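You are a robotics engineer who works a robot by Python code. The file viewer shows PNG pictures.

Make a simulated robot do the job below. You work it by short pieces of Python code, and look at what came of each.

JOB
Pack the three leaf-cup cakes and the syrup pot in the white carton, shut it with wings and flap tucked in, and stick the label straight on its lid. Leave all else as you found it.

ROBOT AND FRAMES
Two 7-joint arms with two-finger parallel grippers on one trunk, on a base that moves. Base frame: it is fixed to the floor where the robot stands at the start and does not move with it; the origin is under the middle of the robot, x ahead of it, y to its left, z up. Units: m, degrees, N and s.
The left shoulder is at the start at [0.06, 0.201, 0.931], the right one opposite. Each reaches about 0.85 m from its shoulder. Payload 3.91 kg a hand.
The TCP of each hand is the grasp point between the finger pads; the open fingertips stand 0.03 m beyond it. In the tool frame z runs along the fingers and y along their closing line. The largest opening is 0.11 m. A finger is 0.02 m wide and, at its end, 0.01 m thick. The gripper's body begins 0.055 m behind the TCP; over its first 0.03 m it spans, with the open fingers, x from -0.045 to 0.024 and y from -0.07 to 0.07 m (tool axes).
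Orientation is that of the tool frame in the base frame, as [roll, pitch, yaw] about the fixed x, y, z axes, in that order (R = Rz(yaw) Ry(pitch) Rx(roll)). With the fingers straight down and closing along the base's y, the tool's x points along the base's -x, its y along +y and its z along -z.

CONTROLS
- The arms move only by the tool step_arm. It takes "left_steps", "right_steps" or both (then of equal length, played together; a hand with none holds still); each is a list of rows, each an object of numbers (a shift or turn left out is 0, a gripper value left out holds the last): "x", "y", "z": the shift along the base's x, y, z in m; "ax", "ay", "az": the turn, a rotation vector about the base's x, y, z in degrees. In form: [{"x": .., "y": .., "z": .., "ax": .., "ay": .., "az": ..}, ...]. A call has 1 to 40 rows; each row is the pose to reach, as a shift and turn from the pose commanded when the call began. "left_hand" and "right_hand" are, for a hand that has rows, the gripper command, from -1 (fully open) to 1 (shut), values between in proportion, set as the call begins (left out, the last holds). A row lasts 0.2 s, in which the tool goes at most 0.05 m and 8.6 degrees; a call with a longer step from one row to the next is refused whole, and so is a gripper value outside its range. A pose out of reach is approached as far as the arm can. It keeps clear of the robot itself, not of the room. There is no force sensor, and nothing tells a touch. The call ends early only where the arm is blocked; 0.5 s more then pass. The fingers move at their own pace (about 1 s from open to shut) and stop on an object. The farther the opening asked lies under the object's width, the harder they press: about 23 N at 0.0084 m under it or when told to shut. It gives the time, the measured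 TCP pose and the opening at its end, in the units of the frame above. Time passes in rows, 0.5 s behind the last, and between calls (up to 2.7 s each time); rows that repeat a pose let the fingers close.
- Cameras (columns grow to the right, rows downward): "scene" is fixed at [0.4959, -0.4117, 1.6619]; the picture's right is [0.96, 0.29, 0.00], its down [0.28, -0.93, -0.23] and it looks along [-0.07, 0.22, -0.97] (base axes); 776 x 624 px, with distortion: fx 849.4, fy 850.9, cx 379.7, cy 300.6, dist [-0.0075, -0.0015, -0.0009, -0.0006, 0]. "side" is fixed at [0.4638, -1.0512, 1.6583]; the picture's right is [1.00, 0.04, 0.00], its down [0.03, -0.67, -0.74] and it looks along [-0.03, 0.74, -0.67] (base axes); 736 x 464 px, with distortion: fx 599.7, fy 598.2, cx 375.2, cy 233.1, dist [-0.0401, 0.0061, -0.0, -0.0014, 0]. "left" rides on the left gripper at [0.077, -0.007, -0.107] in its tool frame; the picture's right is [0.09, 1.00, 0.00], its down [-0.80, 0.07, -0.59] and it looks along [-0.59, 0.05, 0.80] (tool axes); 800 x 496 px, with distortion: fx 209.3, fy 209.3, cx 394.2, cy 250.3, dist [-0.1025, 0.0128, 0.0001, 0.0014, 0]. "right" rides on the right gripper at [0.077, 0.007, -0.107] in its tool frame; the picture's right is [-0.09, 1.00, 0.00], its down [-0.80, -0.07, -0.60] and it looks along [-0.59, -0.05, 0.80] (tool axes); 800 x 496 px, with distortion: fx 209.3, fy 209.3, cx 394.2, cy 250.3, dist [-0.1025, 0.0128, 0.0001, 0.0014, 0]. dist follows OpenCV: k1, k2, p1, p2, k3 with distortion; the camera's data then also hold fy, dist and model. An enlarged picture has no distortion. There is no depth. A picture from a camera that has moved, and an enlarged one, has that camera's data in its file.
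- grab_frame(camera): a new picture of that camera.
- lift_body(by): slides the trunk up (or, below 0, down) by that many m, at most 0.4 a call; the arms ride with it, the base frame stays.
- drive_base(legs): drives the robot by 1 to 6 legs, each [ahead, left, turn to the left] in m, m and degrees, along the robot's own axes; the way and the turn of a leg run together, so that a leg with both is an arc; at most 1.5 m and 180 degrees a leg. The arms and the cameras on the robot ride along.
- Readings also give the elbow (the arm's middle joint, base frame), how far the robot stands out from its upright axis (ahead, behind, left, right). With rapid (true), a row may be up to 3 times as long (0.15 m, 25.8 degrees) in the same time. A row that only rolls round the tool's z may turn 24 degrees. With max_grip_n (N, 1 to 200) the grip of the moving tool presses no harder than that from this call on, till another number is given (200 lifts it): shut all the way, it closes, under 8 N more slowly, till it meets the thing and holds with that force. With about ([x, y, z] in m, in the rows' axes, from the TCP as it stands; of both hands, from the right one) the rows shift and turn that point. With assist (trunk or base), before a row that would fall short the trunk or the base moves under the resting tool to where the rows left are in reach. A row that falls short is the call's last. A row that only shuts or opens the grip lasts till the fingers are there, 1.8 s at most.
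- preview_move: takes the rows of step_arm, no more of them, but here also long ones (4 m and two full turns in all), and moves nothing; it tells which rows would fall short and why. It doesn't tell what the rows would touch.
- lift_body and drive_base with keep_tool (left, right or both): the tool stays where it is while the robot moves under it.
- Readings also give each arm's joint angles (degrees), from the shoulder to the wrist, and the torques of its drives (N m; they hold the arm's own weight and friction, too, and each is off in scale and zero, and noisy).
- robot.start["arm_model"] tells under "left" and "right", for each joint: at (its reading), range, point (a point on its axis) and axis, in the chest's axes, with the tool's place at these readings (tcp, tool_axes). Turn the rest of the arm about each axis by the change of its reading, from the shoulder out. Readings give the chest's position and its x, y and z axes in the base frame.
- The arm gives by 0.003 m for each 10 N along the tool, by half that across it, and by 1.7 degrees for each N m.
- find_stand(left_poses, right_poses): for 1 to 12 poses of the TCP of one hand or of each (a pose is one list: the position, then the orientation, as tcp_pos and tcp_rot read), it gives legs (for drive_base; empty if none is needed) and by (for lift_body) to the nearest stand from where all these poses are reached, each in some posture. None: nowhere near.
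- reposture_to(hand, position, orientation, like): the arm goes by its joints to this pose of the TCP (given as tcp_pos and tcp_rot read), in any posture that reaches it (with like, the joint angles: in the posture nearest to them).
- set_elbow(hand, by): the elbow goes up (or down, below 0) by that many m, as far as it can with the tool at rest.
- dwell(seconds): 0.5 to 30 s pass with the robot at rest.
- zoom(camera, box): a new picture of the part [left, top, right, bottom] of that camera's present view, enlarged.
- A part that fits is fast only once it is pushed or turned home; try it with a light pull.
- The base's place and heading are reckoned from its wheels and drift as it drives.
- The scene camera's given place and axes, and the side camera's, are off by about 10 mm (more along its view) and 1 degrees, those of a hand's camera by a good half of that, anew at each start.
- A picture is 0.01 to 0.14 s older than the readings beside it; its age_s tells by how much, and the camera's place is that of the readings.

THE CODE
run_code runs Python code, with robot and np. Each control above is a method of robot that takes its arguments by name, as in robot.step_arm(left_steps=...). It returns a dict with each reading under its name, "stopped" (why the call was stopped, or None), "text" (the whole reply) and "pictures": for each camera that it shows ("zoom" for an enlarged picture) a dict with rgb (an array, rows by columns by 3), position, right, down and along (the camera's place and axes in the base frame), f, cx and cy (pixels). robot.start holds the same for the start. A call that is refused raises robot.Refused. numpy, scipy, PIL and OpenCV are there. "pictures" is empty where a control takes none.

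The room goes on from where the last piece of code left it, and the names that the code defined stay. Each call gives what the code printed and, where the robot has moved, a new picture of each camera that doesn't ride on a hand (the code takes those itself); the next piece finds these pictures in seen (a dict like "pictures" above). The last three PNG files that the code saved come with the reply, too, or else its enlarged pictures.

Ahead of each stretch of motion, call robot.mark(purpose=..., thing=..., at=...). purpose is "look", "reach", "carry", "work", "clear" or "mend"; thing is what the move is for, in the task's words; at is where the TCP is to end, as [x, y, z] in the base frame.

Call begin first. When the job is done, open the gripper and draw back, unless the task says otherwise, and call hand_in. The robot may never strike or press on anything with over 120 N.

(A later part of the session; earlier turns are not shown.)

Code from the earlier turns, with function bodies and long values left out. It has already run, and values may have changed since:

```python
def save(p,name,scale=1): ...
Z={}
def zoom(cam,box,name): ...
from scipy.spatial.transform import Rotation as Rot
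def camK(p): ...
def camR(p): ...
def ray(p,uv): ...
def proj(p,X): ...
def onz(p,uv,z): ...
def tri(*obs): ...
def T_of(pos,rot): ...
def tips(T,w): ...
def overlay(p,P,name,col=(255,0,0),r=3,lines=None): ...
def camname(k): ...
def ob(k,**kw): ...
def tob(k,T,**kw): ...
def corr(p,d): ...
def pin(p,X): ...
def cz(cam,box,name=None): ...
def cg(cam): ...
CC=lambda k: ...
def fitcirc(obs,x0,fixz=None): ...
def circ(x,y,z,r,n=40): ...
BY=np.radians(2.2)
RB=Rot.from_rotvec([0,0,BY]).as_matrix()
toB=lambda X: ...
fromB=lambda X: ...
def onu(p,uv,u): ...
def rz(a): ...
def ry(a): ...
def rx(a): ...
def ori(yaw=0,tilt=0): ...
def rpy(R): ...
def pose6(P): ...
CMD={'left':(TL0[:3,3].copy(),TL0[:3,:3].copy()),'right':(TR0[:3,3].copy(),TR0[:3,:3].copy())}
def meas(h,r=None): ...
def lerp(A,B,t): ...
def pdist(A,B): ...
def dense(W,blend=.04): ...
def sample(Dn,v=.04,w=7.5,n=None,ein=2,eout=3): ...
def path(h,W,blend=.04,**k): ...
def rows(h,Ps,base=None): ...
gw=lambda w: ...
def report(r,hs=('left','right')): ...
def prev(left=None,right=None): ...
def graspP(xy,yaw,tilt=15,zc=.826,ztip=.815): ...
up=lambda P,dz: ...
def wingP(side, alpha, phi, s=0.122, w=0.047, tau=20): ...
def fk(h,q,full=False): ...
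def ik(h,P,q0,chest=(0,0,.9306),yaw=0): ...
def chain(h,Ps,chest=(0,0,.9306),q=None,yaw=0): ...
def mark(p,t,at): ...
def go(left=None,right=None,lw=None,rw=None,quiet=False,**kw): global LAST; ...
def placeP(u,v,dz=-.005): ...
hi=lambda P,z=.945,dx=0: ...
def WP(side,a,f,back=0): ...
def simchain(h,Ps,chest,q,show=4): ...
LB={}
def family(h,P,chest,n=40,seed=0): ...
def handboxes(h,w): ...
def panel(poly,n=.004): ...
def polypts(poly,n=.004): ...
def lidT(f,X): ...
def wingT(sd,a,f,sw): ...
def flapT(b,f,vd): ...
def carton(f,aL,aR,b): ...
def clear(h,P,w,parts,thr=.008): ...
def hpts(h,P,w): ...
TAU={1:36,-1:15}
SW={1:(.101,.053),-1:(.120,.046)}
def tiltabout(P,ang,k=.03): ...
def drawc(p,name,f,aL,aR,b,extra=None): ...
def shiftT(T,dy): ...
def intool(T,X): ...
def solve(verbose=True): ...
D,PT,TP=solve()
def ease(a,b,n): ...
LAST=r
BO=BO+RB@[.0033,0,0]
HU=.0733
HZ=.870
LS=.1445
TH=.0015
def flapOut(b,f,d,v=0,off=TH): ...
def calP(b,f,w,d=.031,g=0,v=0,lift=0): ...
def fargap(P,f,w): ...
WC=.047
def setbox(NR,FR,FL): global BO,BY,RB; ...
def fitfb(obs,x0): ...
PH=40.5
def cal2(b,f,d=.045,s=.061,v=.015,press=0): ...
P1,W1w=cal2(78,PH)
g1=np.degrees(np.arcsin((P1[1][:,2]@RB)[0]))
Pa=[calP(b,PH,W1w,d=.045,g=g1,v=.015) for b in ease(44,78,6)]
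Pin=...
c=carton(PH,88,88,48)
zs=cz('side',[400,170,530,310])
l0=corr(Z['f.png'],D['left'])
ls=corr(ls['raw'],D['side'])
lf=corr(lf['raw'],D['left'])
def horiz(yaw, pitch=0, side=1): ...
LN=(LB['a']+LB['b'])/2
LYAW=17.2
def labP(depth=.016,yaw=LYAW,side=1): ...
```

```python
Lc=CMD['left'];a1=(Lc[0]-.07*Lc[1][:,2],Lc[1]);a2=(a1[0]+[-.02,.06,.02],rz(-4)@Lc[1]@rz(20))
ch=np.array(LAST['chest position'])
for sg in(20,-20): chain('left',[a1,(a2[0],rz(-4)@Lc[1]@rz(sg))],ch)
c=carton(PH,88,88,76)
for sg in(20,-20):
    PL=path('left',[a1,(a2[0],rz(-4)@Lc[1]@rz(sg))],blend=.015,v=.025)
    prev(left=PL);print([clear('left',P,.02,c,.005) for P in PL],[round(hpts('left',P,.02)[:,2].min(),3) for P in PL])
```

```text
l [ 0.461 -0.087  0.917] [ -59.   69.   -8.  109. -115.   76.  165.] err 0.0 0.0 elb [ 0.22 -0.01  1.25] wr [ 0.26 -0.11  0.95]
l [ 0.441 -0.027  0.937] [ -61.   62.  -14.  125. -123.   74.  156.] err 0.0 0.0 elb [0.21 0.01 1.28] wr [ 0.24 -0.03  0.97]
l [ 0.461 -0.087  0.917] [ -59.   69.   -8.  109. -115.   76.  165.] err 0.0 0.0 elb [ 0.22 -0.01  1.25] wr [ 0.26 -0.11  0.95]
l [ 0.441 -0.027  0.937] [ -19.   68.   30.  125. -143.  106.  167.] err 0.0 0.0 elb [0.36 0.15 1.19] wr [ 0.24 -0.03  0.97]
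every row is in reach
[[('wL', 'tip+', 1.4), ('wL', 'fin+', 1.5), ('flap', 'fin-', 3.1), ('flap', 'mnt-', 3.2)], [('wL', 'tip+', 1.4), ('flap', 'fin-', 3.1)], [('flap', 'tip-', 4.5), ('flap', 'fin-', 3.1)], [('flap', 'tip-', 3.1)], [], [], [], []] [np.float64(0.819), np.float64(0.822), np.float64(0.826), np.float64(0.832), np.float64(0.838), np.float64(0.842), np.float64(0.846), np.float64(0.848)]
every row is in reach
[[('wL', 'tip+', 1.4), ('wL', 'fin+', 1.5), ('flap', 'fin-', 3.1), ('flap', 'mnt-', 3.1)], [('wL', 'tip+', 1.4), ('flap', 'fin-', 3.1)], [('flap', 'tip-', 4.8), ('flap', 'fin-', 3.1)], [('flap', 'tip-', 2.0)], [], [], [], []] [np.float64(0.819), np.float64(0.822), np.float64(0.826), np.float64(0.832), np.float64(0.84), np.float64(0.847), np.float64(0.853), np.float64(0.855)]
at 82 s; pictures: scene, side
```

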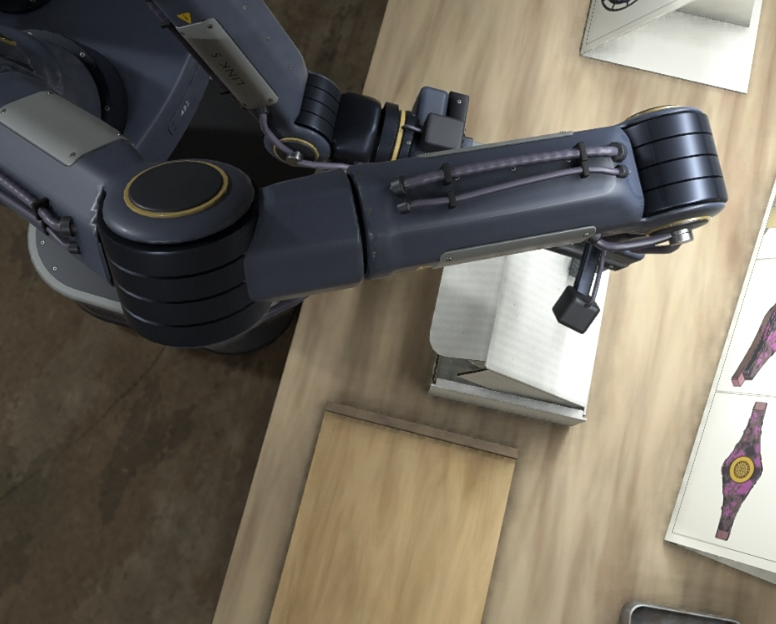

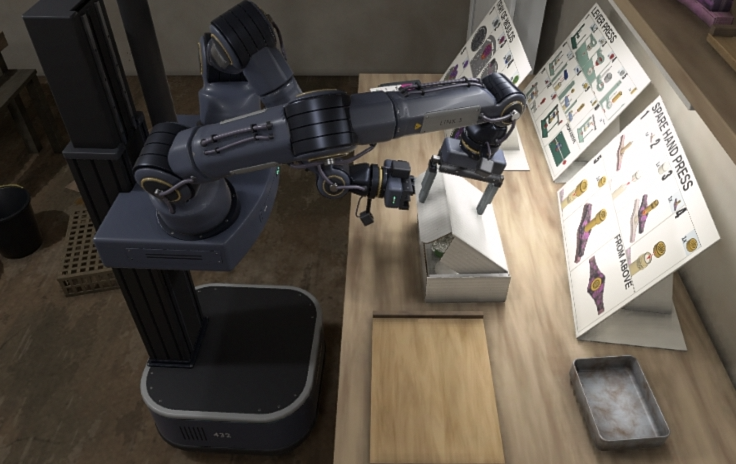

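```python
a1=(Lc[0]-.078*Lc[1][:,2],Lc[1]);a2=(a1[0]+[-.01,.06,.02],rz(-4)@Lc[1]@rz(25))
PL=path('left',[a1,a2],blend=.012,v=.025)
mark('clear','left wing of the carton',a2[0])
go(lw=.022)
zs=cz('side',[400,170,530,310]);drawc(zs,'a.png',PH,96,88,78)
go(left=PL);report(LAST,['right']);print(LAST['right_joint torques'])
zs=cz('side',[400,170,530,310]);drawc(zs,'b.png',PH,88,88,78)
zl=cz('left',[170,90,470,300],'c.png')
```

```text
t 82.7 stopped None chest z 1.0408
left [ 0.5291 -0.0818  0.9058] err mm [-0.5 -1.4  0.5] deg 0.1 w 0.0226 q [-68.6, 77.4, -30.8, 100.9, -112.2, 53.7, 172.3] elb [0.1795, -0.0627, 1.2163]
t 84.8 stopped None chest z 1.0413
left [ 0.4434 -0.0282  0.9377] err mm [ 0.3 -0.1 -0.6] deg 0.3 w 0.0226 q [-79.5, 69.0, -32.9, 124.5, -119.6, 57.2, 161.7] elb [0.1166, -0.0478, 1.2604]
t 84.8 stopped None chest z 1.0413
right [ 0.5641 -0.1634  0.9547] err mm [-1.3 -1.   1.5] deg 0.3 w 0.1048 q [9.8, 58.4, 40.4, 58.0, -46.8, 96.7, -65.1] elb [0.3449, -0.3089, 1.1897]
[-5.89, -17.11, 3.33, -3.72, -0.17, -0.29, 0.02]
at 85 s; pictures: scene, side, a.png, b.png, c.png
```

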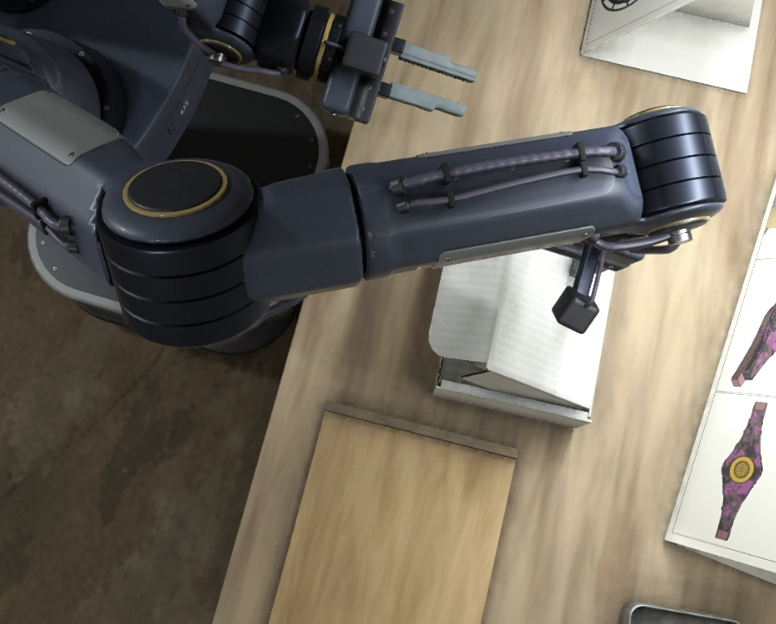

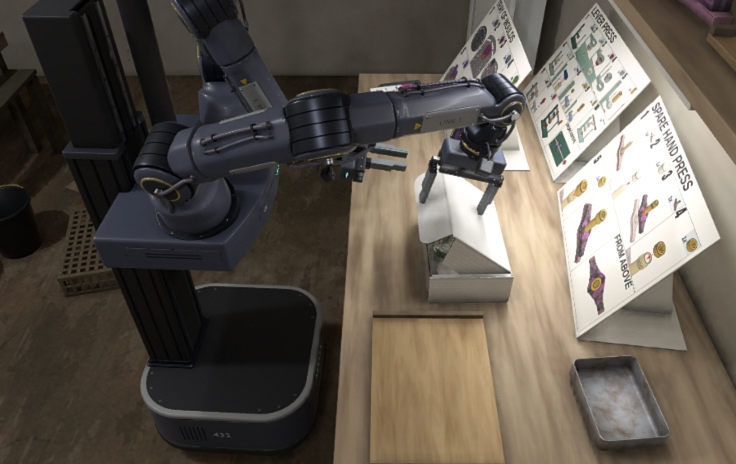

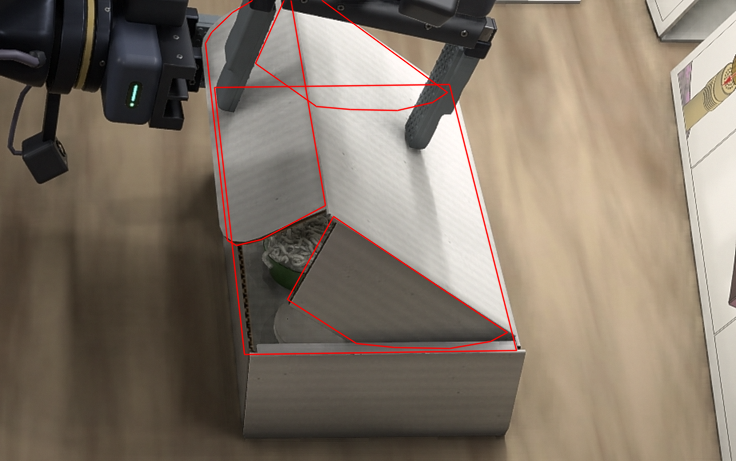

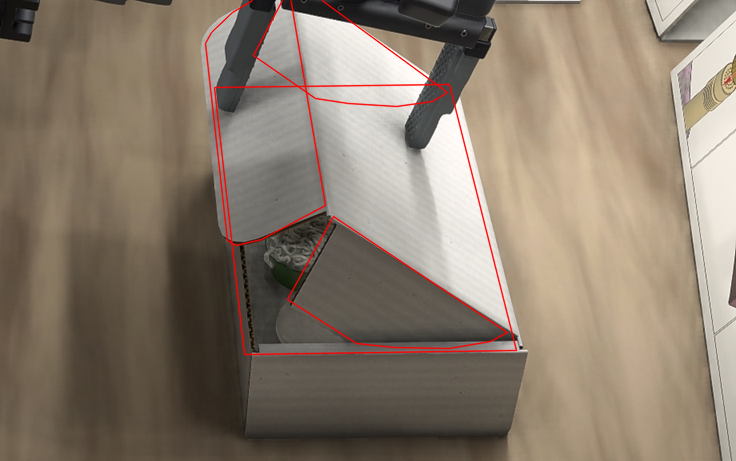

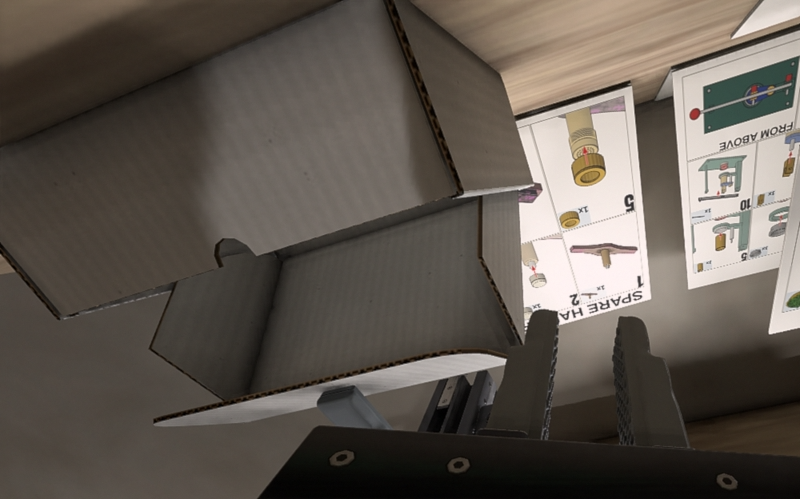

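```python
def setbox2(NR,FR):
    global BO,BY,RB
    BY=np.arctan2(*(FR-NR)[1::-1]);RB=Rot.from_rotvec([0,0,BY]).as_matrix();BO=np.r_[((NR+FR)/2+RB@[0,.1168,0])[:2],0]
    print('box',BO,np.degrees(BY))
s9=cz('scene',[420,300,600,440],'a.png');d9=cz('side',[410,200,530,310],'b.png')
```

```text
at 85 s; pictures: a.png, b.png
```

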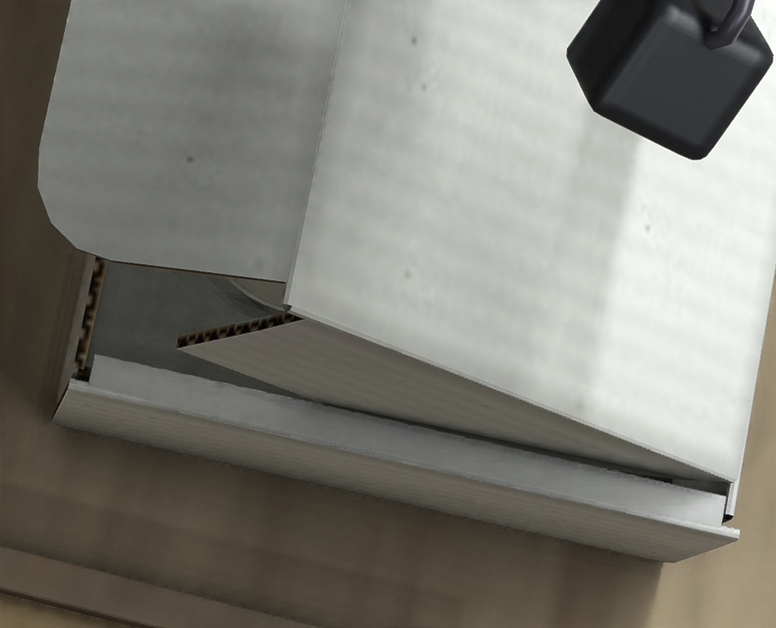

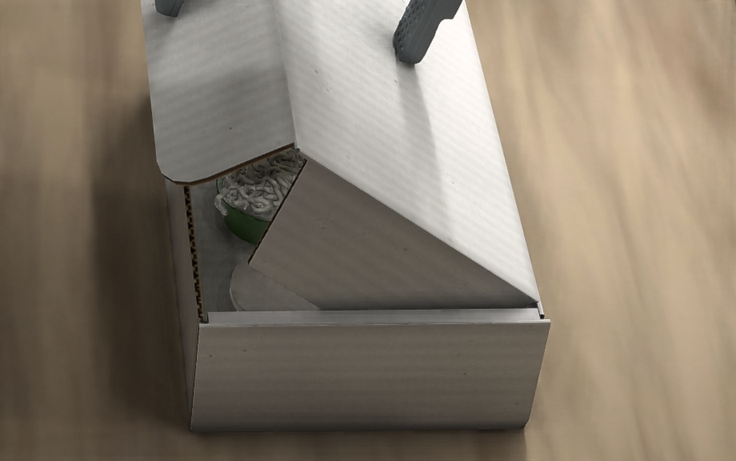

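```python
setbox2(onz(s9,(70,380),.870),onz(s9,(740,533),.870))
x,e=fitfb([(s9,(286,282),(-.1005,.002)),(d9,(294,144),(-.1005,.002)),(s9,(77,248),(-.1005,.049)),(d9,(188,181),(-.1005,.049)),(s9,(38,187),(-.083,.061))],[39,70]);print(x,e)
print([toB(tri((s9,a),(d9,b))[0]) for a,b in(((286,282),(294,144)),((77,248),(188,181)),((51,222),(170,179)),((38,187),(158,168)))])
def contacts(f,b):
    p,R=meas('right');w=LAST['right_grip_width']
    A=p+R@[0,w/2,.03];B=p+R@[0,-w/2,.03]
    LA=(toB(A)-[HU,0,HZ])@ry(-(90-f));LBB=(toB(B)-[HU,0,HZ])@ry(-(90-f))
    FA=(LA-[0,0,LS])@ry(-b);print('near off,v,d',FA,'far off,v,s',LBB);return FA,LBB
contacts(*x)
```

```text
box [ 0.5871 -0.1774  0.    ] 3.4248277198456196
[38.6962 69.5435] [ -3.6  -3.   -2.2  -1.4  -0.4   6.1   2.1   5.    5.9 -19.5]
[array([-0.0411, -0.1009,  0.9601]), array([-0.0829, -0.0995,  0.9385]), array([-0.0895, -0.0948,  0.9352]), array([-0.0939, -0.0882,  0.9353])]
near off,v,d [0.0028 0.0153 0.046 ] far off,v,s [0.0002 0.0157 0.0674]
at 85 s; pictures: none, as the robot has not moved
```

```python
dN,sF=.046,.0674
base=(CMD['right'][0].copy(),CMD['right'][1].copy());M0,w0=cal2(68,38.3,dN,sF);wbase=W1w
print(w0,M0[0],meas('right')[0],pdist(M0,meas('right')))
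def calrel(b,f):
    M,w=cal2(b,f,dN,sF);return (base[0]+M[0]-M0[0],M[1]@M0[1].T@base[1]),wbase+w-w0
mark('work','front flap of the carton',calrel(114,32)[0][0])
for b,f in((78,37.5),(88,36.5)):
    P,w=calrel(b,f);print(b,f,w,pdist(P,CMD['right']));go(right=[P],rw=w,max_grip_n=200)
zs=cz('side',[400,170,530,310]);drawc(zs,'b.png',36.5,88,88,88)
zl=cz('left',[170,90,470,300]);drawc(zl,'c.png',36.5,88,88,88)
```

```text
0.10517981154308509 [ 0.5636 -0.1638  0.9546] [ 0.5641 -0.1634  0.9547] (np.float64(0.0006205643188437021), np.float64(1.1375552928445933))
78 37.5 0.09891486084696269 (np.float64(0.004395691630181329), np.float64(3.972903416594973))
t 85.6 stopped None chest z 1.0413
right [ 0.5644 -0.1626  0.9509] err mm [-0.4 -0.1  2.1] deg 0.4 w 0.0997 q [11.1, 56.4, 40.7, 62.7, -47.8, 91.5, -63.5] elb [0.3355, -0.3187, 1.1974]
88 36.5 0.09259020829716375 (np.float64(0.0043535919742267275), np.float64(3.937377340473888))
t 86.3 stopped None chest z 1.0414
right [ 0.5639 -0.1624  0.9472] err mm [-0.8  0.1  2.7] deg 0.2 w 0.0934 q [12.6, 54.4, 40.9, 67.4, -49.1, 86.1, -61.9] elb [0.3281, -0.3226, 1.2021]
at 86 s; pictures: scene, side, b.png, c.png
```

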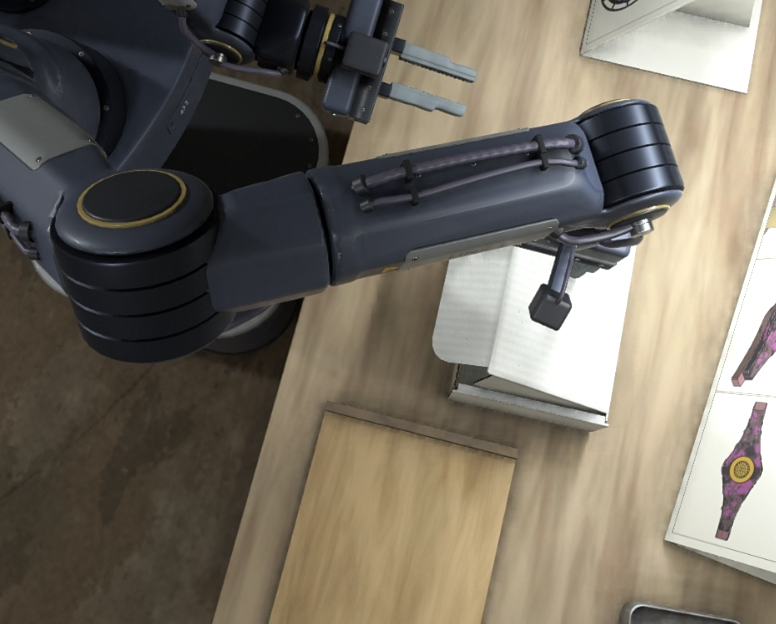

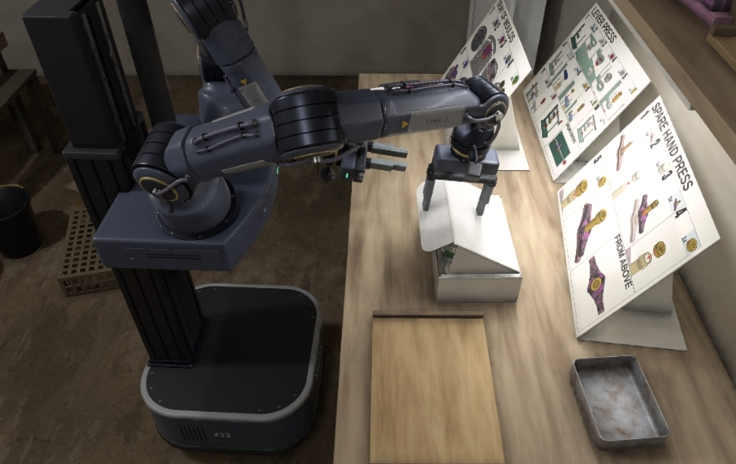

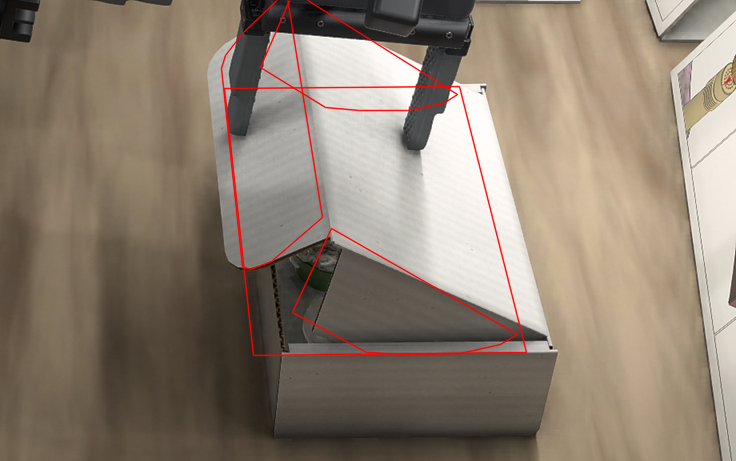

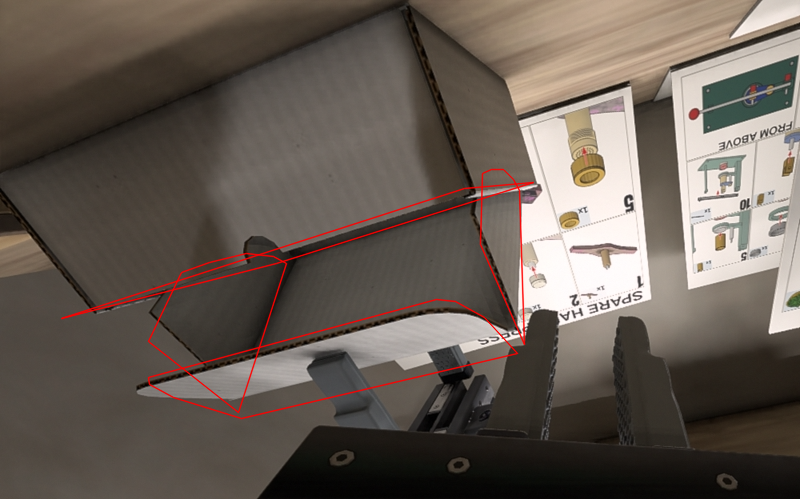

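```python
s9=cz('scene',[425,305,620,445],'a.png');d9=cz('side',[410,200,530,310],'b.png')
```

```text
at 86 s; pictures: a.png, b.png
```

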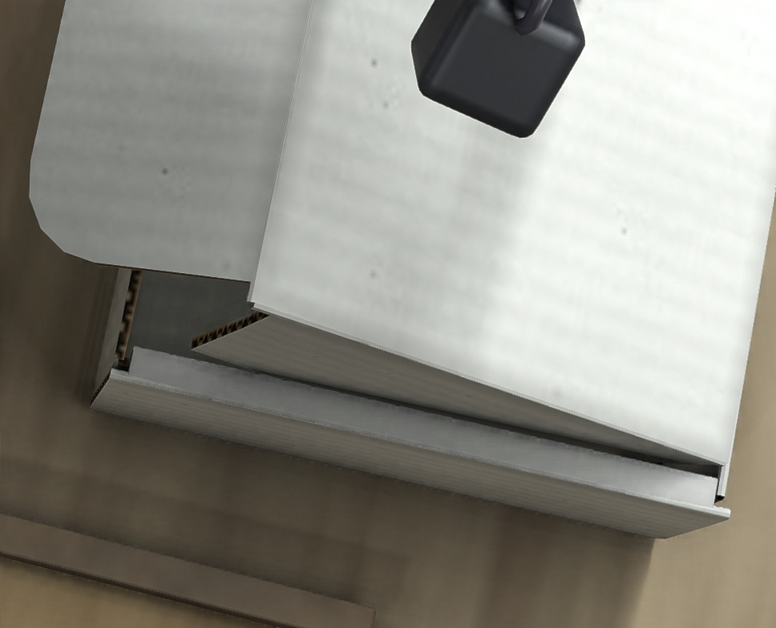

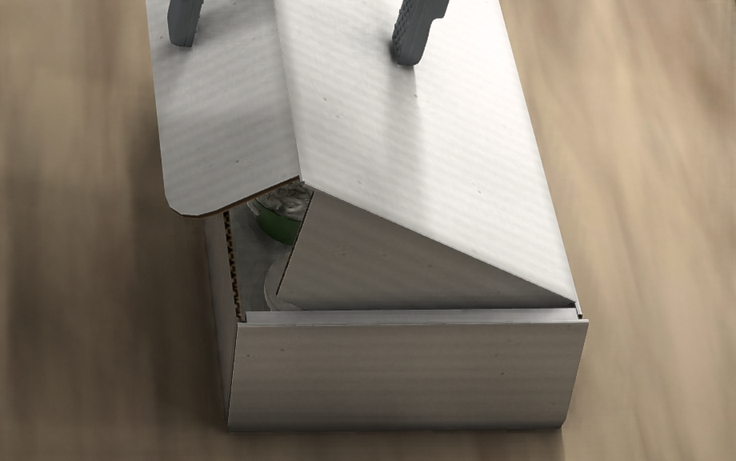

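```python
setbox2(onz(s9,(111,370),.870),onz(s9,(731,513),.870))
Xc=toB(tri((s9,(250,282)),(d9,(299,175)))[0]);Xf=toB(tri((s9,(63,253)),(d9,(200,215)))[0]);print(Xc,Xf)
f_=np.degrees(np.arctan2(Xc[2]-.001-HZ,HU-Xc[0]+.0007));b_=f_+np.degrees(np.arctan2(Xc[2]-Xf[2],Xc[0]-Xf[0]));print(f_,b_)
contacts(f_,b_)
for f in(33,38,43,47):
    P,w=cal2(32,f,.012,.066);print(f,toB(P[0]),w,np.degrees(np.arcsin((P[1][:,2]@RB)[0])))
print(toB(CMD['right'][0]))
```

```text
box [ 0.6038 -0.1766  0.    ] 3.298822023981021
[-0.054  -0.1012  0.943 ] [-0.0942 -0.1002  0.9193]
29.34263415782756 59.79989364538697
near off,v,d [0.0033 0.0161 0.0403] far off,v,s [0.0022 0.0168 0.0811]
33 [-0.0061  0.015   0.9551] 0.08971359694586613 -28.789435759683254
38 [0.0016 0.015  0.9617] 0.08971359694586616 -33.789435759683265
43 [0.0099 0.015  0.9676] 0.08971359694586616 -38.78943575968329
47 [0.0168 0.015  0.9718] 0.08971359694586617 -42.789435759683286
[-0.0381  0.0163  0.9445]
at 86 s; pictures: none, as the robot has not moved
```

```python
Rc=CMD['right'];wn=LAST['right_grip_width']
far=Rc[0]+Rc[1]@[0,-wn/2,.03]
def about(P,c,ang,dp):
    Q=RB@ry(-ang)@RB.T;return c+dp+Q@(P[0]-c),Q@P[1]
E=about(Rc,far,-14,RB@[0.004,0,.034])
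print('near',toB(E[0]+E[1]@[0,wn/2,.03]),'far',toB(E[0]+E[1]@[0,-wn/2,.03]))
PR=path('right',[E],v=.009,w=4,ein=1,eout=1);print(len(PR))
mark('mend','lid of the carton',E[0])
go(right=PR)
s9=cz('scene',[425,305,620,445],'a.png');d9=cz('side',[410,170,540,310],'b.png')
```

```text
near [-0.0786  0.0159  0.9765] far [0.0086 0.0166 0.943 ]
7
t 88.1 stopped None chest z 1.0408
right [ 0.5781 -0.1608  0.9889] err mm [-0.5  0.9  1.1] deg 0.5 w 0.0923 q [3.9, 62.6, 38.5, 42.2, -45.3, 109.6, -70.3] elb [0.3588, -0.2744, 1.1815]
at 88 s; pictures: scene, side, a.png, b.png
```

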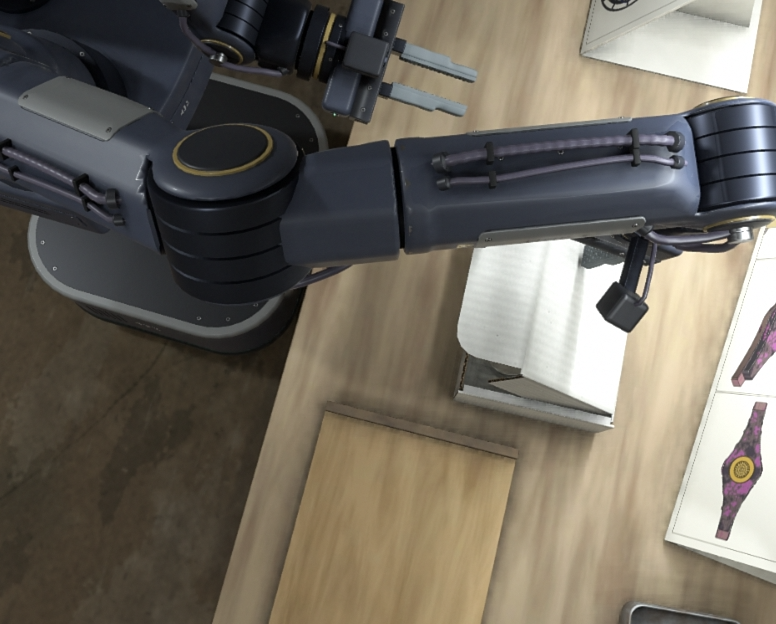

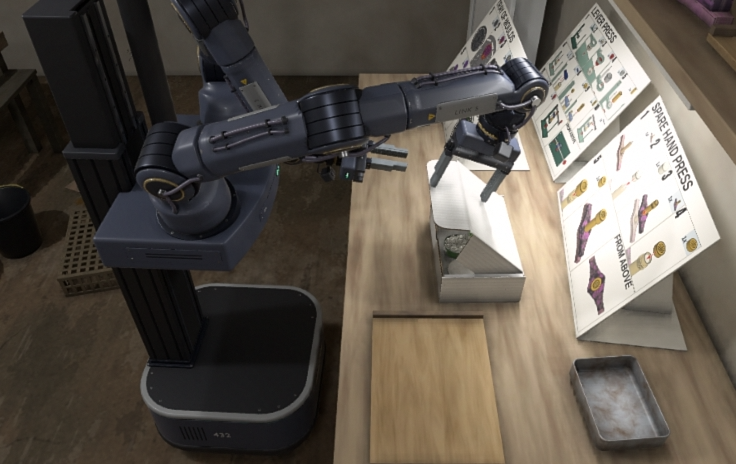

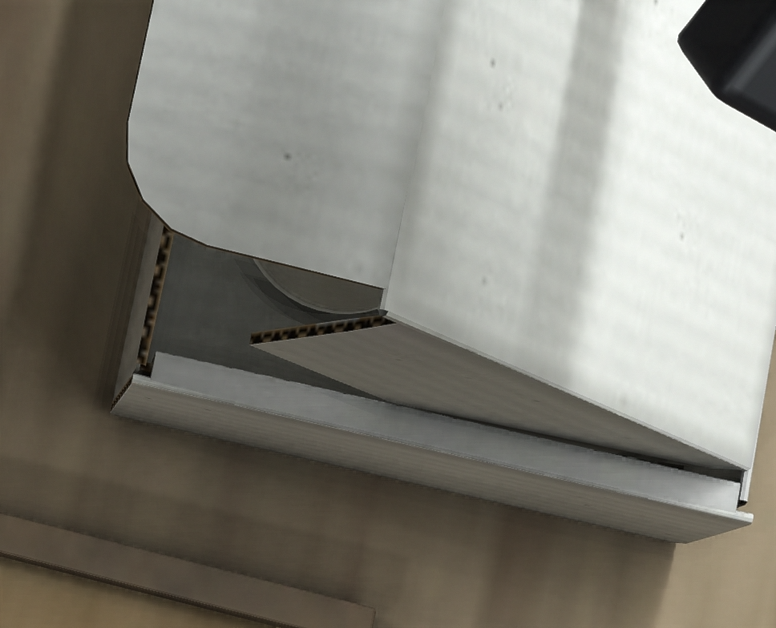

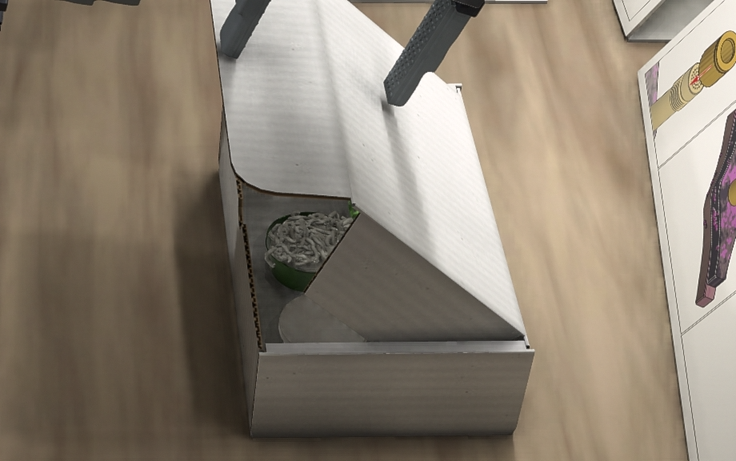

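```python
setbox(onz(s9,(133,375),.870),onz(s9,(753,518),.870),onz(d9,(462,84),.870))
Xc=toB(tri((s9,(383,288)),(d9,(351,198)))[0]);Xf=toB(tri((s9,(173,231)),(d9,(253,187)))[0]);Xw=toB(tri((s9,(251,339)),(d9,(305,292)))[0]);print(Xc,Xf,Xw)
f_=np.degrees(np.arctan2(Xc[2]-.001-HZ,HU-Xc[0]+.0007));b_=f_+np.degrees(np.arctan2(Xc[2]-Xf[2],Xc[0]-Xf[0]));print(f_,b_)
contacts(f_,b_);print(toB(wingT(-1,88,f_,[.116,.058])))
zl=cz('left',[200,90,500,300]);drawc(zl,'c.png',f_,88,88,b_)
for tau,s,w in[(36,.101,.053),(36,.095,.052),(34,.093,.052),(32,.092,.050),(32,.088,.050)]:
    TAU[1]=tau;SW[1]=(s,w);f=f_
    P=WP(1,89,f);c=carton(f,89,89,0)
    print(tau,s,w,'zmin %.3f'%hpts('left',P,.003)[:,2].min(),clear('left',P,.016,{'rim':c['rim']},.02),[min([x[2] for x in clear('left',P,.003,{'flap':carton(f,89,89,b)['flap']},.03)]+[30]) for b in(60,70,80,90,100,105,110,115,120)])
```

```text
box [ 0.6089 -0.1764  0.    ] 3.3686122383626462
[-0.0337 -0.1007  0.9696] [-0.0828 -0.0999  0.9769] [-0.053  -0.1078  0.908 ]
42.47274487547811 33.993657693283225
near off,v,d [0.0021 0.0172 0.0512] far off,v,s [0.0073 0.0179 0.1024]
[[-0.0514 -0.107   0.9056]]
36 0.101 0.053 zmin 0.806 [('rim', 'tip+', 17.4), ('rim', 'fin+', 19.3)] [10.4, 10.6, 7.6, 6.4, 4.3, 2.7, 1.2, 0.6, -0.0]
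36 0.095 0.052 zmin 0.802 [('rim', 'tip+', 14.1), ('rim', 'fin+', 15.9), ('rim', 'mnt+', 19.0), ('rim', 'tip-', 17.6), ('rim', 'fin-', 18.9), ('rim', 'mnt-', 18.6), ('rim', 'body', 17.2)] [5.0, 10.1, 5.4, 9.1, 5.4, 4.9, 3.4, 2.5, 1.8]
34 0.093 0.052 zmin 0.805 [('rim', 'tip+', 11.8), ('rim', 'fin+', 14.5), ('rim', 'mnt+', 19.1), ('rim', 'tip-', 15.8), ('rim', 'fin-', 17.7), ('rim', 'mnt-', 18.7), ('rim', 'body', 16.8)] [1.7, 7.2, 4.3, 7.5, 3.9, 4.9, 3.6, 2.8, 2.4]
32 0.092 0.05 zmin 0.810 [('rim', 'tip+', 11.6), ('rim', 'fin+', 15.2), ('rim', 'tip-', 15.6), ('rim', 'fin-', 18.3), ('rim', 'body', 17.6)] [-1.1, 4.1, 1.2, 4.8, 1.1, 3.0, 1.9, 1.1, 0.8]
32 0.088 0.05 zmin 0.807 [('rim', 'tip+', 8.9), ('rim', 'fin+', 12.5), ('rim', 'mnt+', 18.7), ('rim', 'tip-', 13.8), ('rim', 'fin-', 16.1), ('rim', 'mnt-', 18.8), ('rim', 'body', 13.6)] [-1.6, 0.7, 3.3, 1.4, 3.1, 1.7, 3.6, 2.9, 2.6]
at 88 s; pictures: c.png
```

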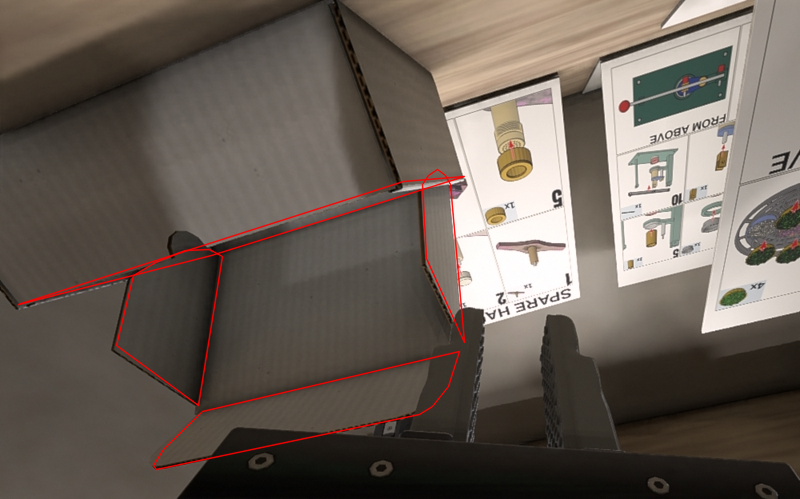

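```python
TAU[1]=39;SW[1]=(.098,.054);PH=47.5
P=WP(1,89,PH);c=carton(PH,89,89,0)
print('zmin %.3f'%hpts('left',P,.003)[:,2].min(),clear('left',P,.016,{'rim':c['rim']},.02),[min([x[2] for x in clear('left',P,.003,{'flap':carton(PH,89,89,b)['flap']},.03)]+[30]) for b in(50,60,70,80,90,100,105,110,115,120)])
def calg(b,f,w,d,v,gap):
    from scipy.optimize import brentq
    g=brentq(lambda g:fargap(calP(b,f,w,d=d,g=g,v=v),f,w)[0]-gap,-50,20);return calP(b,f,w,d=d,g=g,v=v),g
WF=.082
for b in(34,50,70,90,105,115): P,g=calg(b,PH,WF,.046,.045,0);print(b,round(g,1),fargap(P,PH,WF),toB(P[0]))
S1=calP(34,PH,wn,d=.048,g=-14,v=.045);print(toB(S1[0]),toB(CMD['right'][0]),fargap(S1,PH,wn))
PL=path('left',[WP(1,89,PH,.075),WP(1,89,PH,.055)],blend=.015,v=.025,w=7)
PR=path('right',[up(S1,.001)],n=len(PL))
c=carton(PH,89,89,34);c2=carton(42.5,89,89,34)
print([clear('left',P,.022,c,.008)+clear('left',P,.022,c2,.008) for P in PL],[round(hpts('left',P,.02)[:,2].min(),3) for P in PL])
prev(PL+[WP(1,89,PH)],PR)
```

```text
zmin 0.816 [] [16.1, 11.7, 15.8, 10.2, 11.1, 8.0, 5.9, 4.3, 3.0, 2.2]
34 -29.0 (np.float64(7.914675859144182e-17), np.float64(0.10569871761469908)) [-0.0183  0.045   0.9951]
50 -21.6 (np.float64(-9.107298248878237e-18), np.float64(0.10143226619404097)) [-0.0212  0.045   0.9888]
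70 -14.9 (np.float64(5.594483210025203e-17), np.float64(0.09258288520959705)) [-0.0201  0.045   0.9788]
90 -12.1 (np.float64(6.071532165918825e-17), np.float64(0.07915877020879994)) [-0.0129  0.045   0.9673]
105 -13.1 (np.float64(1.3812735677465326e-16), np.float64(0.06637947088491013)) [-0.0036  0.045   0.9585]
115 -15.2 (np.float64(-1.0213184464813452e-16), np.float64(0.05711209903062772)) [0.0041 0.045  0.9528]
[-0.0181  0.045   1.007 ] [-0.0294  0.0164  0.9878] (np.float64(0.0244532114203829), np.float64(0.1072476570567746))
[[], [], [], [], [], [], []] [np.float64(0.847), np.float64(0.842), np.float64(0.836), np.float64(0.83), np.float64(0.827), np.float64(0.825), np.float64(0.825)]
every row is in reach
at 88 s; pictures: scene, side
```

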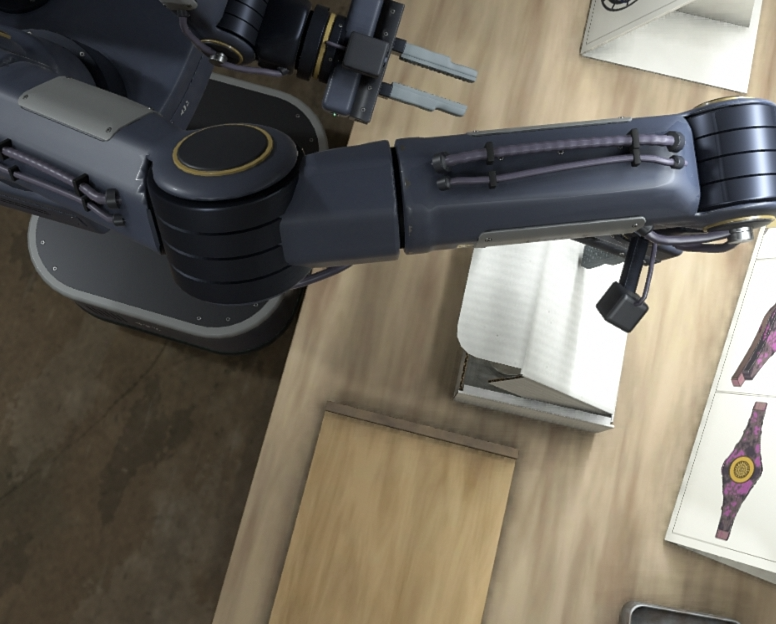

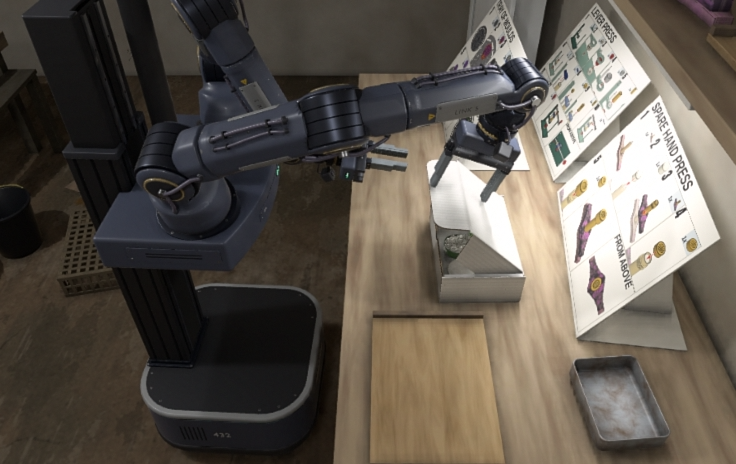

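```python
S1=calP(34,PH,WF,d=.048,g=-12,v=.045)
PR=path('right',[S1],n=len(PL))
mark('mend','left wing of the carton',WP(1,89,PH)[0])
go(PL,PR,rw=WF)
s9=cz('scene',[425,305,620,445],'a.png');d9=cz('side',[410,170,540,310],'b.png')
zl=cz('left',[270,110,500,300]);drawc(zl,'c.png',PH,88,88,34)
```

```text
t 90.1 stopped None chest z 1.0413
left [ 0.5149 -0.0744  0.915 ] err mm [-0.8  0.7  1.1] deg 0.2 w 0.0226 q [-64.3, 72.9, -24.5, 106.4, -120.7, 61.4, 169.0] elb [0.2024, -0.0391, 1.2351]
right [ 0.5833 -0.1325  1.009 ] err mm [ 1.3  0.4 -1.3] deg 0.2 w 0.0812 q [2.4, 57.8, 39.6, 48.9, -45.9, 101.9, -65.0] elb [0.3448, -0.2759, 1.207]
at 90 s; pictures: scene, side, a.png, b.png, c.png
```

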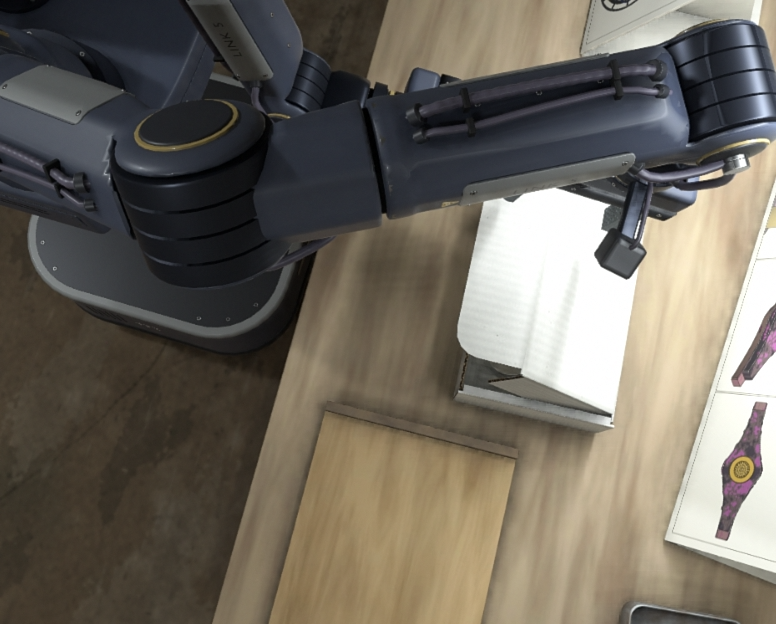

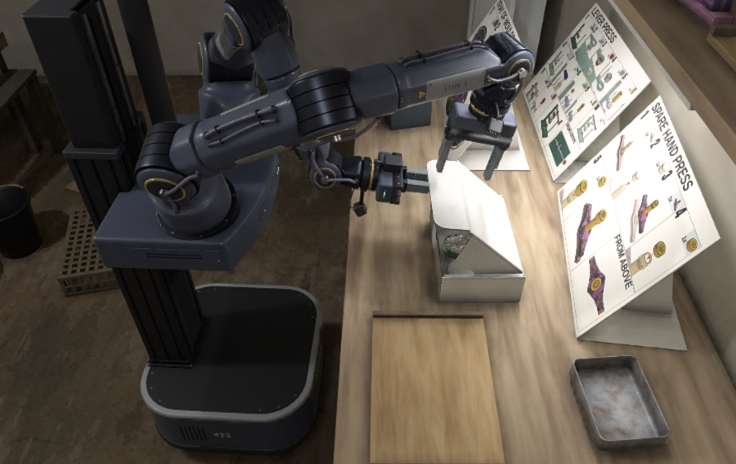

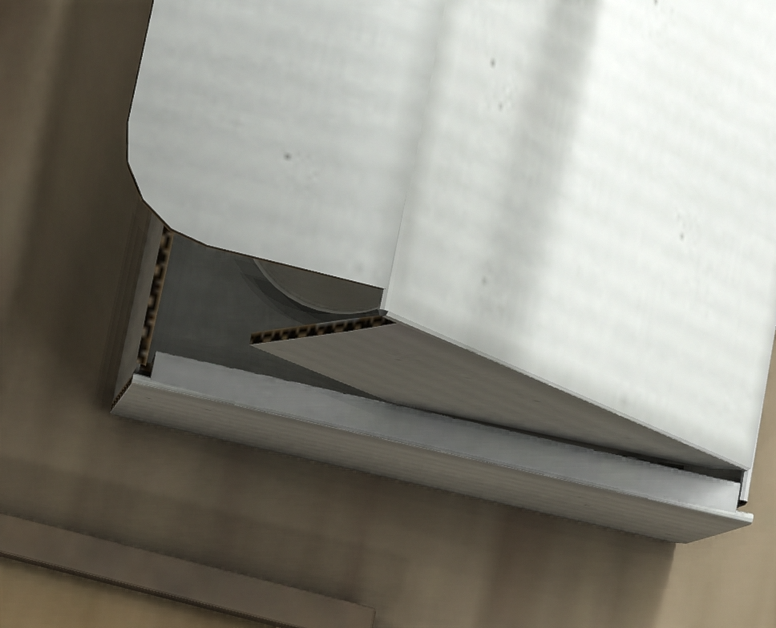

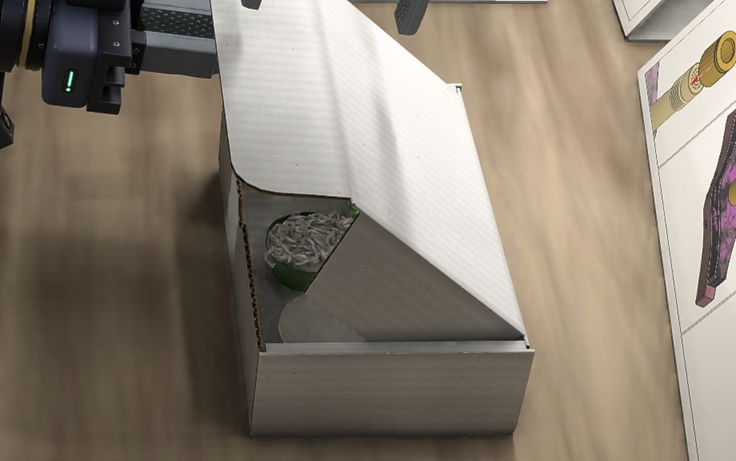

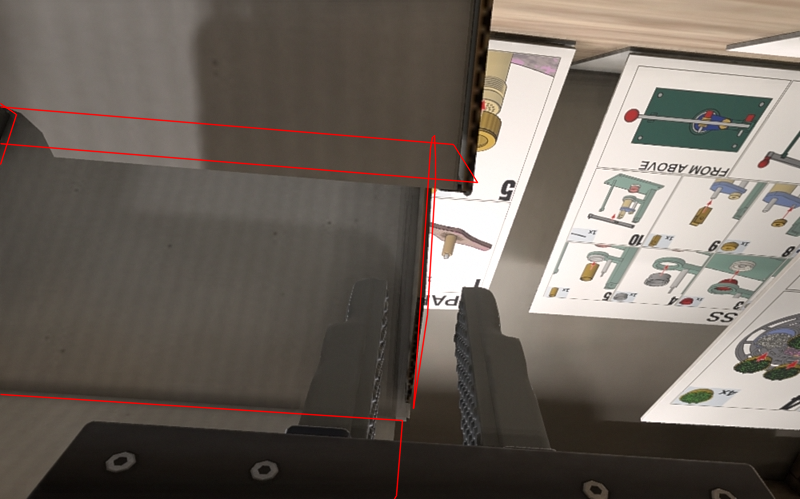

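```python
PH=42.5
def wingflip(u=-.031,h=.021,pitch=1,back=0):
    R=RB@ry(pitch)@np.c_[[0,0,1.],[0,-1,0],[1,0,0]];return fromB([u,.1058,HZ+h])-back*R[:,2],R
G2=wingflip();c=carton(PH,89,89,34)
print('zmin %.3f'%hpts('left',G2,.003)[:,2].min(),clear('left',G2,.022,{'rim':c['rim'],'lid':c['lid']},.02),[min([x[2] for x in clear('left',G2,.003,{'flap':carton(PH,89,89,b)['flap']},.03)]+[30]) for b in(34,50,60,70,80,90,100,110,115,120,130)])
Lc=CMD['left'];b0=(Lc[0]-.01*Lc[1][:,2],Lc[1])
roll=[b0]+[(b0[0],b0[1]@rz(a)) for a in(12,34,57,80,103,126,148,166)]
PL=roll+sample(dense([roll[-1],wingflip(back=.045),G2],.012),v=.018,w=7,ein=0,eout=2)
c['R']=hpts('right',CMD['right'],WF)
for P in PL: print(toB(P[0]),clear('left',P,.022,c,.012),round(hpts('left',P,.02)[:,2].min(),3))
prev(left=PL);chain('left',PL[::3]+PL[-1:],np.array(LAST['chest position']))
```

```text
zmin 0.846 [('rim', 'tip+', 18.2), ('rim', 'fin+', 12.2), ('rim', 'mnt+', 10.2), ('rim', 'tip-', 12.0), ('rim', 'fin-', 11.4), ('rim', 'mnt-', 10.2), ('rim', 'body', 11.4)] [30, 30, 30, 23.5, 15.1, 13.0, 12.4, 9.4, 7.8, 6.7, 5.7]
[-0.097   0.1067  0.9154] [] 0.826
[-0.097   0.1067  0.9154] [] 0.824
[-0.097   0.1067  0.9154] [] 0.831
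[-0.097   0.1067  0.9154] [] 0.854
[-0.097   0.1067  0.9154] [] 0.853
[-0.097   0.1067  0.9154] [] 0.853
[-0.097   0.1067  0.9154] [] 0.855
[-0.097   0.1067  0.9154] [] 0.868
[-0.097   0.1067  0.9154] [] 0.877
[-0.0883  0.1063  0.9057] [] 0.864
[-0.0785  0.106   0.896 ] [('wL', 'tip+', 10.6), ('wL', 'tip-', 11.3)] 0.852
[-0.0633  0.1058  0.8916] [('wL', 'tip+', 11.1), ('wL', 'tip-', 10.8), ('rim', 'fin-', 12.0)] 0.847
[-0.0471  0.1058  0.8913] [('wL', 'tip+', 10.9), ('wL', 'fin+', 11.2), ('wL', 'tip-', 10.8), ('wL', 'fin-', 10.8), ('rim', 'fin-', 11.7)] 0.847
[-0.0364  0.1058  0.8911] [('wL', 'tip+', 10.8), ('wL', 'fin+', 11.0), ('wL', 'tip-', 10.8), ('wL', 'fin-', 10.8), ('rim', 'mnt+', 10.4), ('rim', 'fin-', 11.5), ('rim', 'mnt-', 10.4)] 0.846
[-0.031   0.1058  0.891 ] [('wL', 'tip+', 10.7), ('wL', 'fin+', 11.0), ('wL', 'tip-', 10.8), ('wL', 'fin-', 10.8), ('rim', 'mnt+', 10.2), ('rim', 'tip-', 12.0), ('rim', 'fin-', 11.4), ('rim', 'mnt-', 10.2), ('rim', 'body', 11.4)] 0.846
every row is in reach
l [ 0.506 -0.076  0.915] [ -55.   70.  -12.  107. -124.   71.  163.] err 0.0 0.0 elb [ 0.24 -0.    1.24] wr [ 0.3  -0.09  0.95]
l [ 0.506 -0.076  0.915] [ -64.   72.  -23.  107. -120.   63.  111.] err 0.0 0.0 elb [ 0.2  -0.04  1.24] wr [ 0.3  -0.09  0.95]
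l [ 0.506 -0.076  0.915] [ -74.   78.  -35.  107. -115.   52.   49.] err 0.0 0.0 elb [ 0.15 -0.07  1.22] wr [ 0.3  -0.09  0.95]
l [ 0.514 -0.075  0.906] [ -79.   87.  -42.  104. -112.   48.    9.] err 0.0 0.0 elb [ 0.12 -0.1   1.17] wr [ 0.31 -0.09  0.93]
l [ 0.556 -0.074  0.891] [ -74.   94.  -45.   96. -112.   49.    3.] err 0.0 0.0 elb [ 0.15 -0.11  1.13] wr [ 0.35 -0.09  0.89]
l [ 0.572 -0.073  0.891] [ -72.   94.  -46.   94. -113.   48.    3.] err 0.0 0.0 elb [ 0.16 -0.11  1.13] wr [ 0.37 -0.08  0.89]
at 90 s; pictures: scene, side
```

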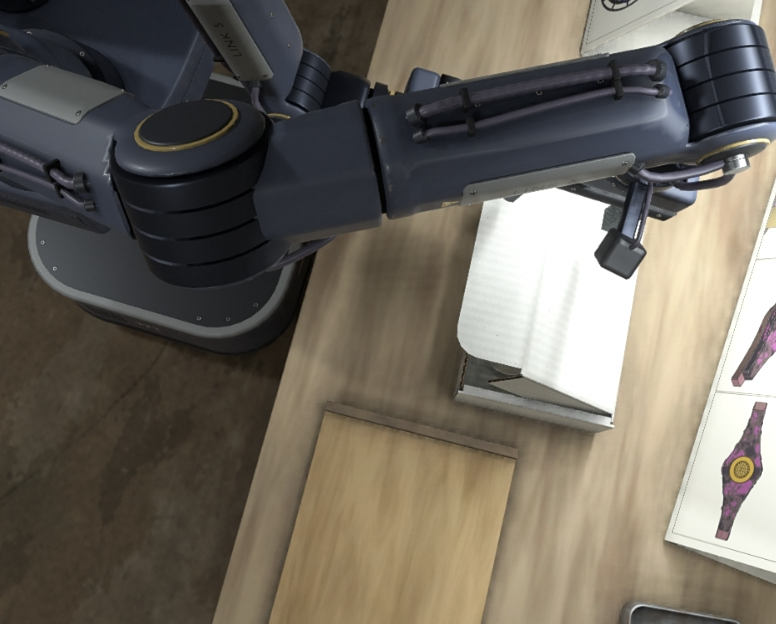

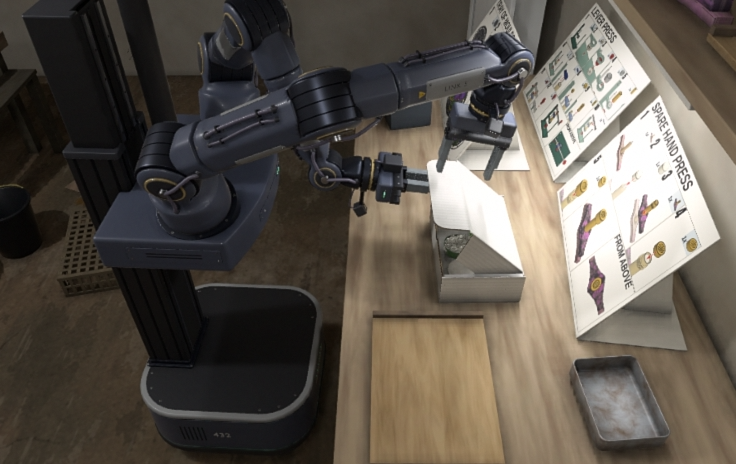

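```python
G2=wingflip();mark('mend','left wing of the carton',G2[0])
PL=roll+sample(dense([roll[-1],wingflip(back=.04)],.012),v=.018,w=7,ein=0,eout=1)
go(left=PL);report(LAST,['right'])
zl=cz('left',[270,110,520,300]);drawc(zl,'c.png',PH,89,89,34)
d9=cz('side',[330,130,540,310],'b.png')
prev(left=[G2])
```

```text
t 93.3 stopped None chest z 1.0409
left [ 0.5298 -0.0756  0.8921] err mm [-2.  -0.7  0.4] deg 0.4 w 0.0226 q [-77.7, 92.3, -43.3, 100.4, -110.1, 50.7, 3.2] elb [0.1299, -0.1138, 1.1407]
t 93.3 stopped None chest z 1.0409
right [ 0.5834 -0.1326  1.0088] err mm [ 1.4  0.3 -1.5] deg 0.2 w 0.0812 q [2.4, 57.9, 39.6, 48.8, -45.9, 102.0, -65.0] elb [0.3448, -0.2759, 1.207]
every row is in reach
at 93 s; pictures: scene, side, c.png, b.png
```

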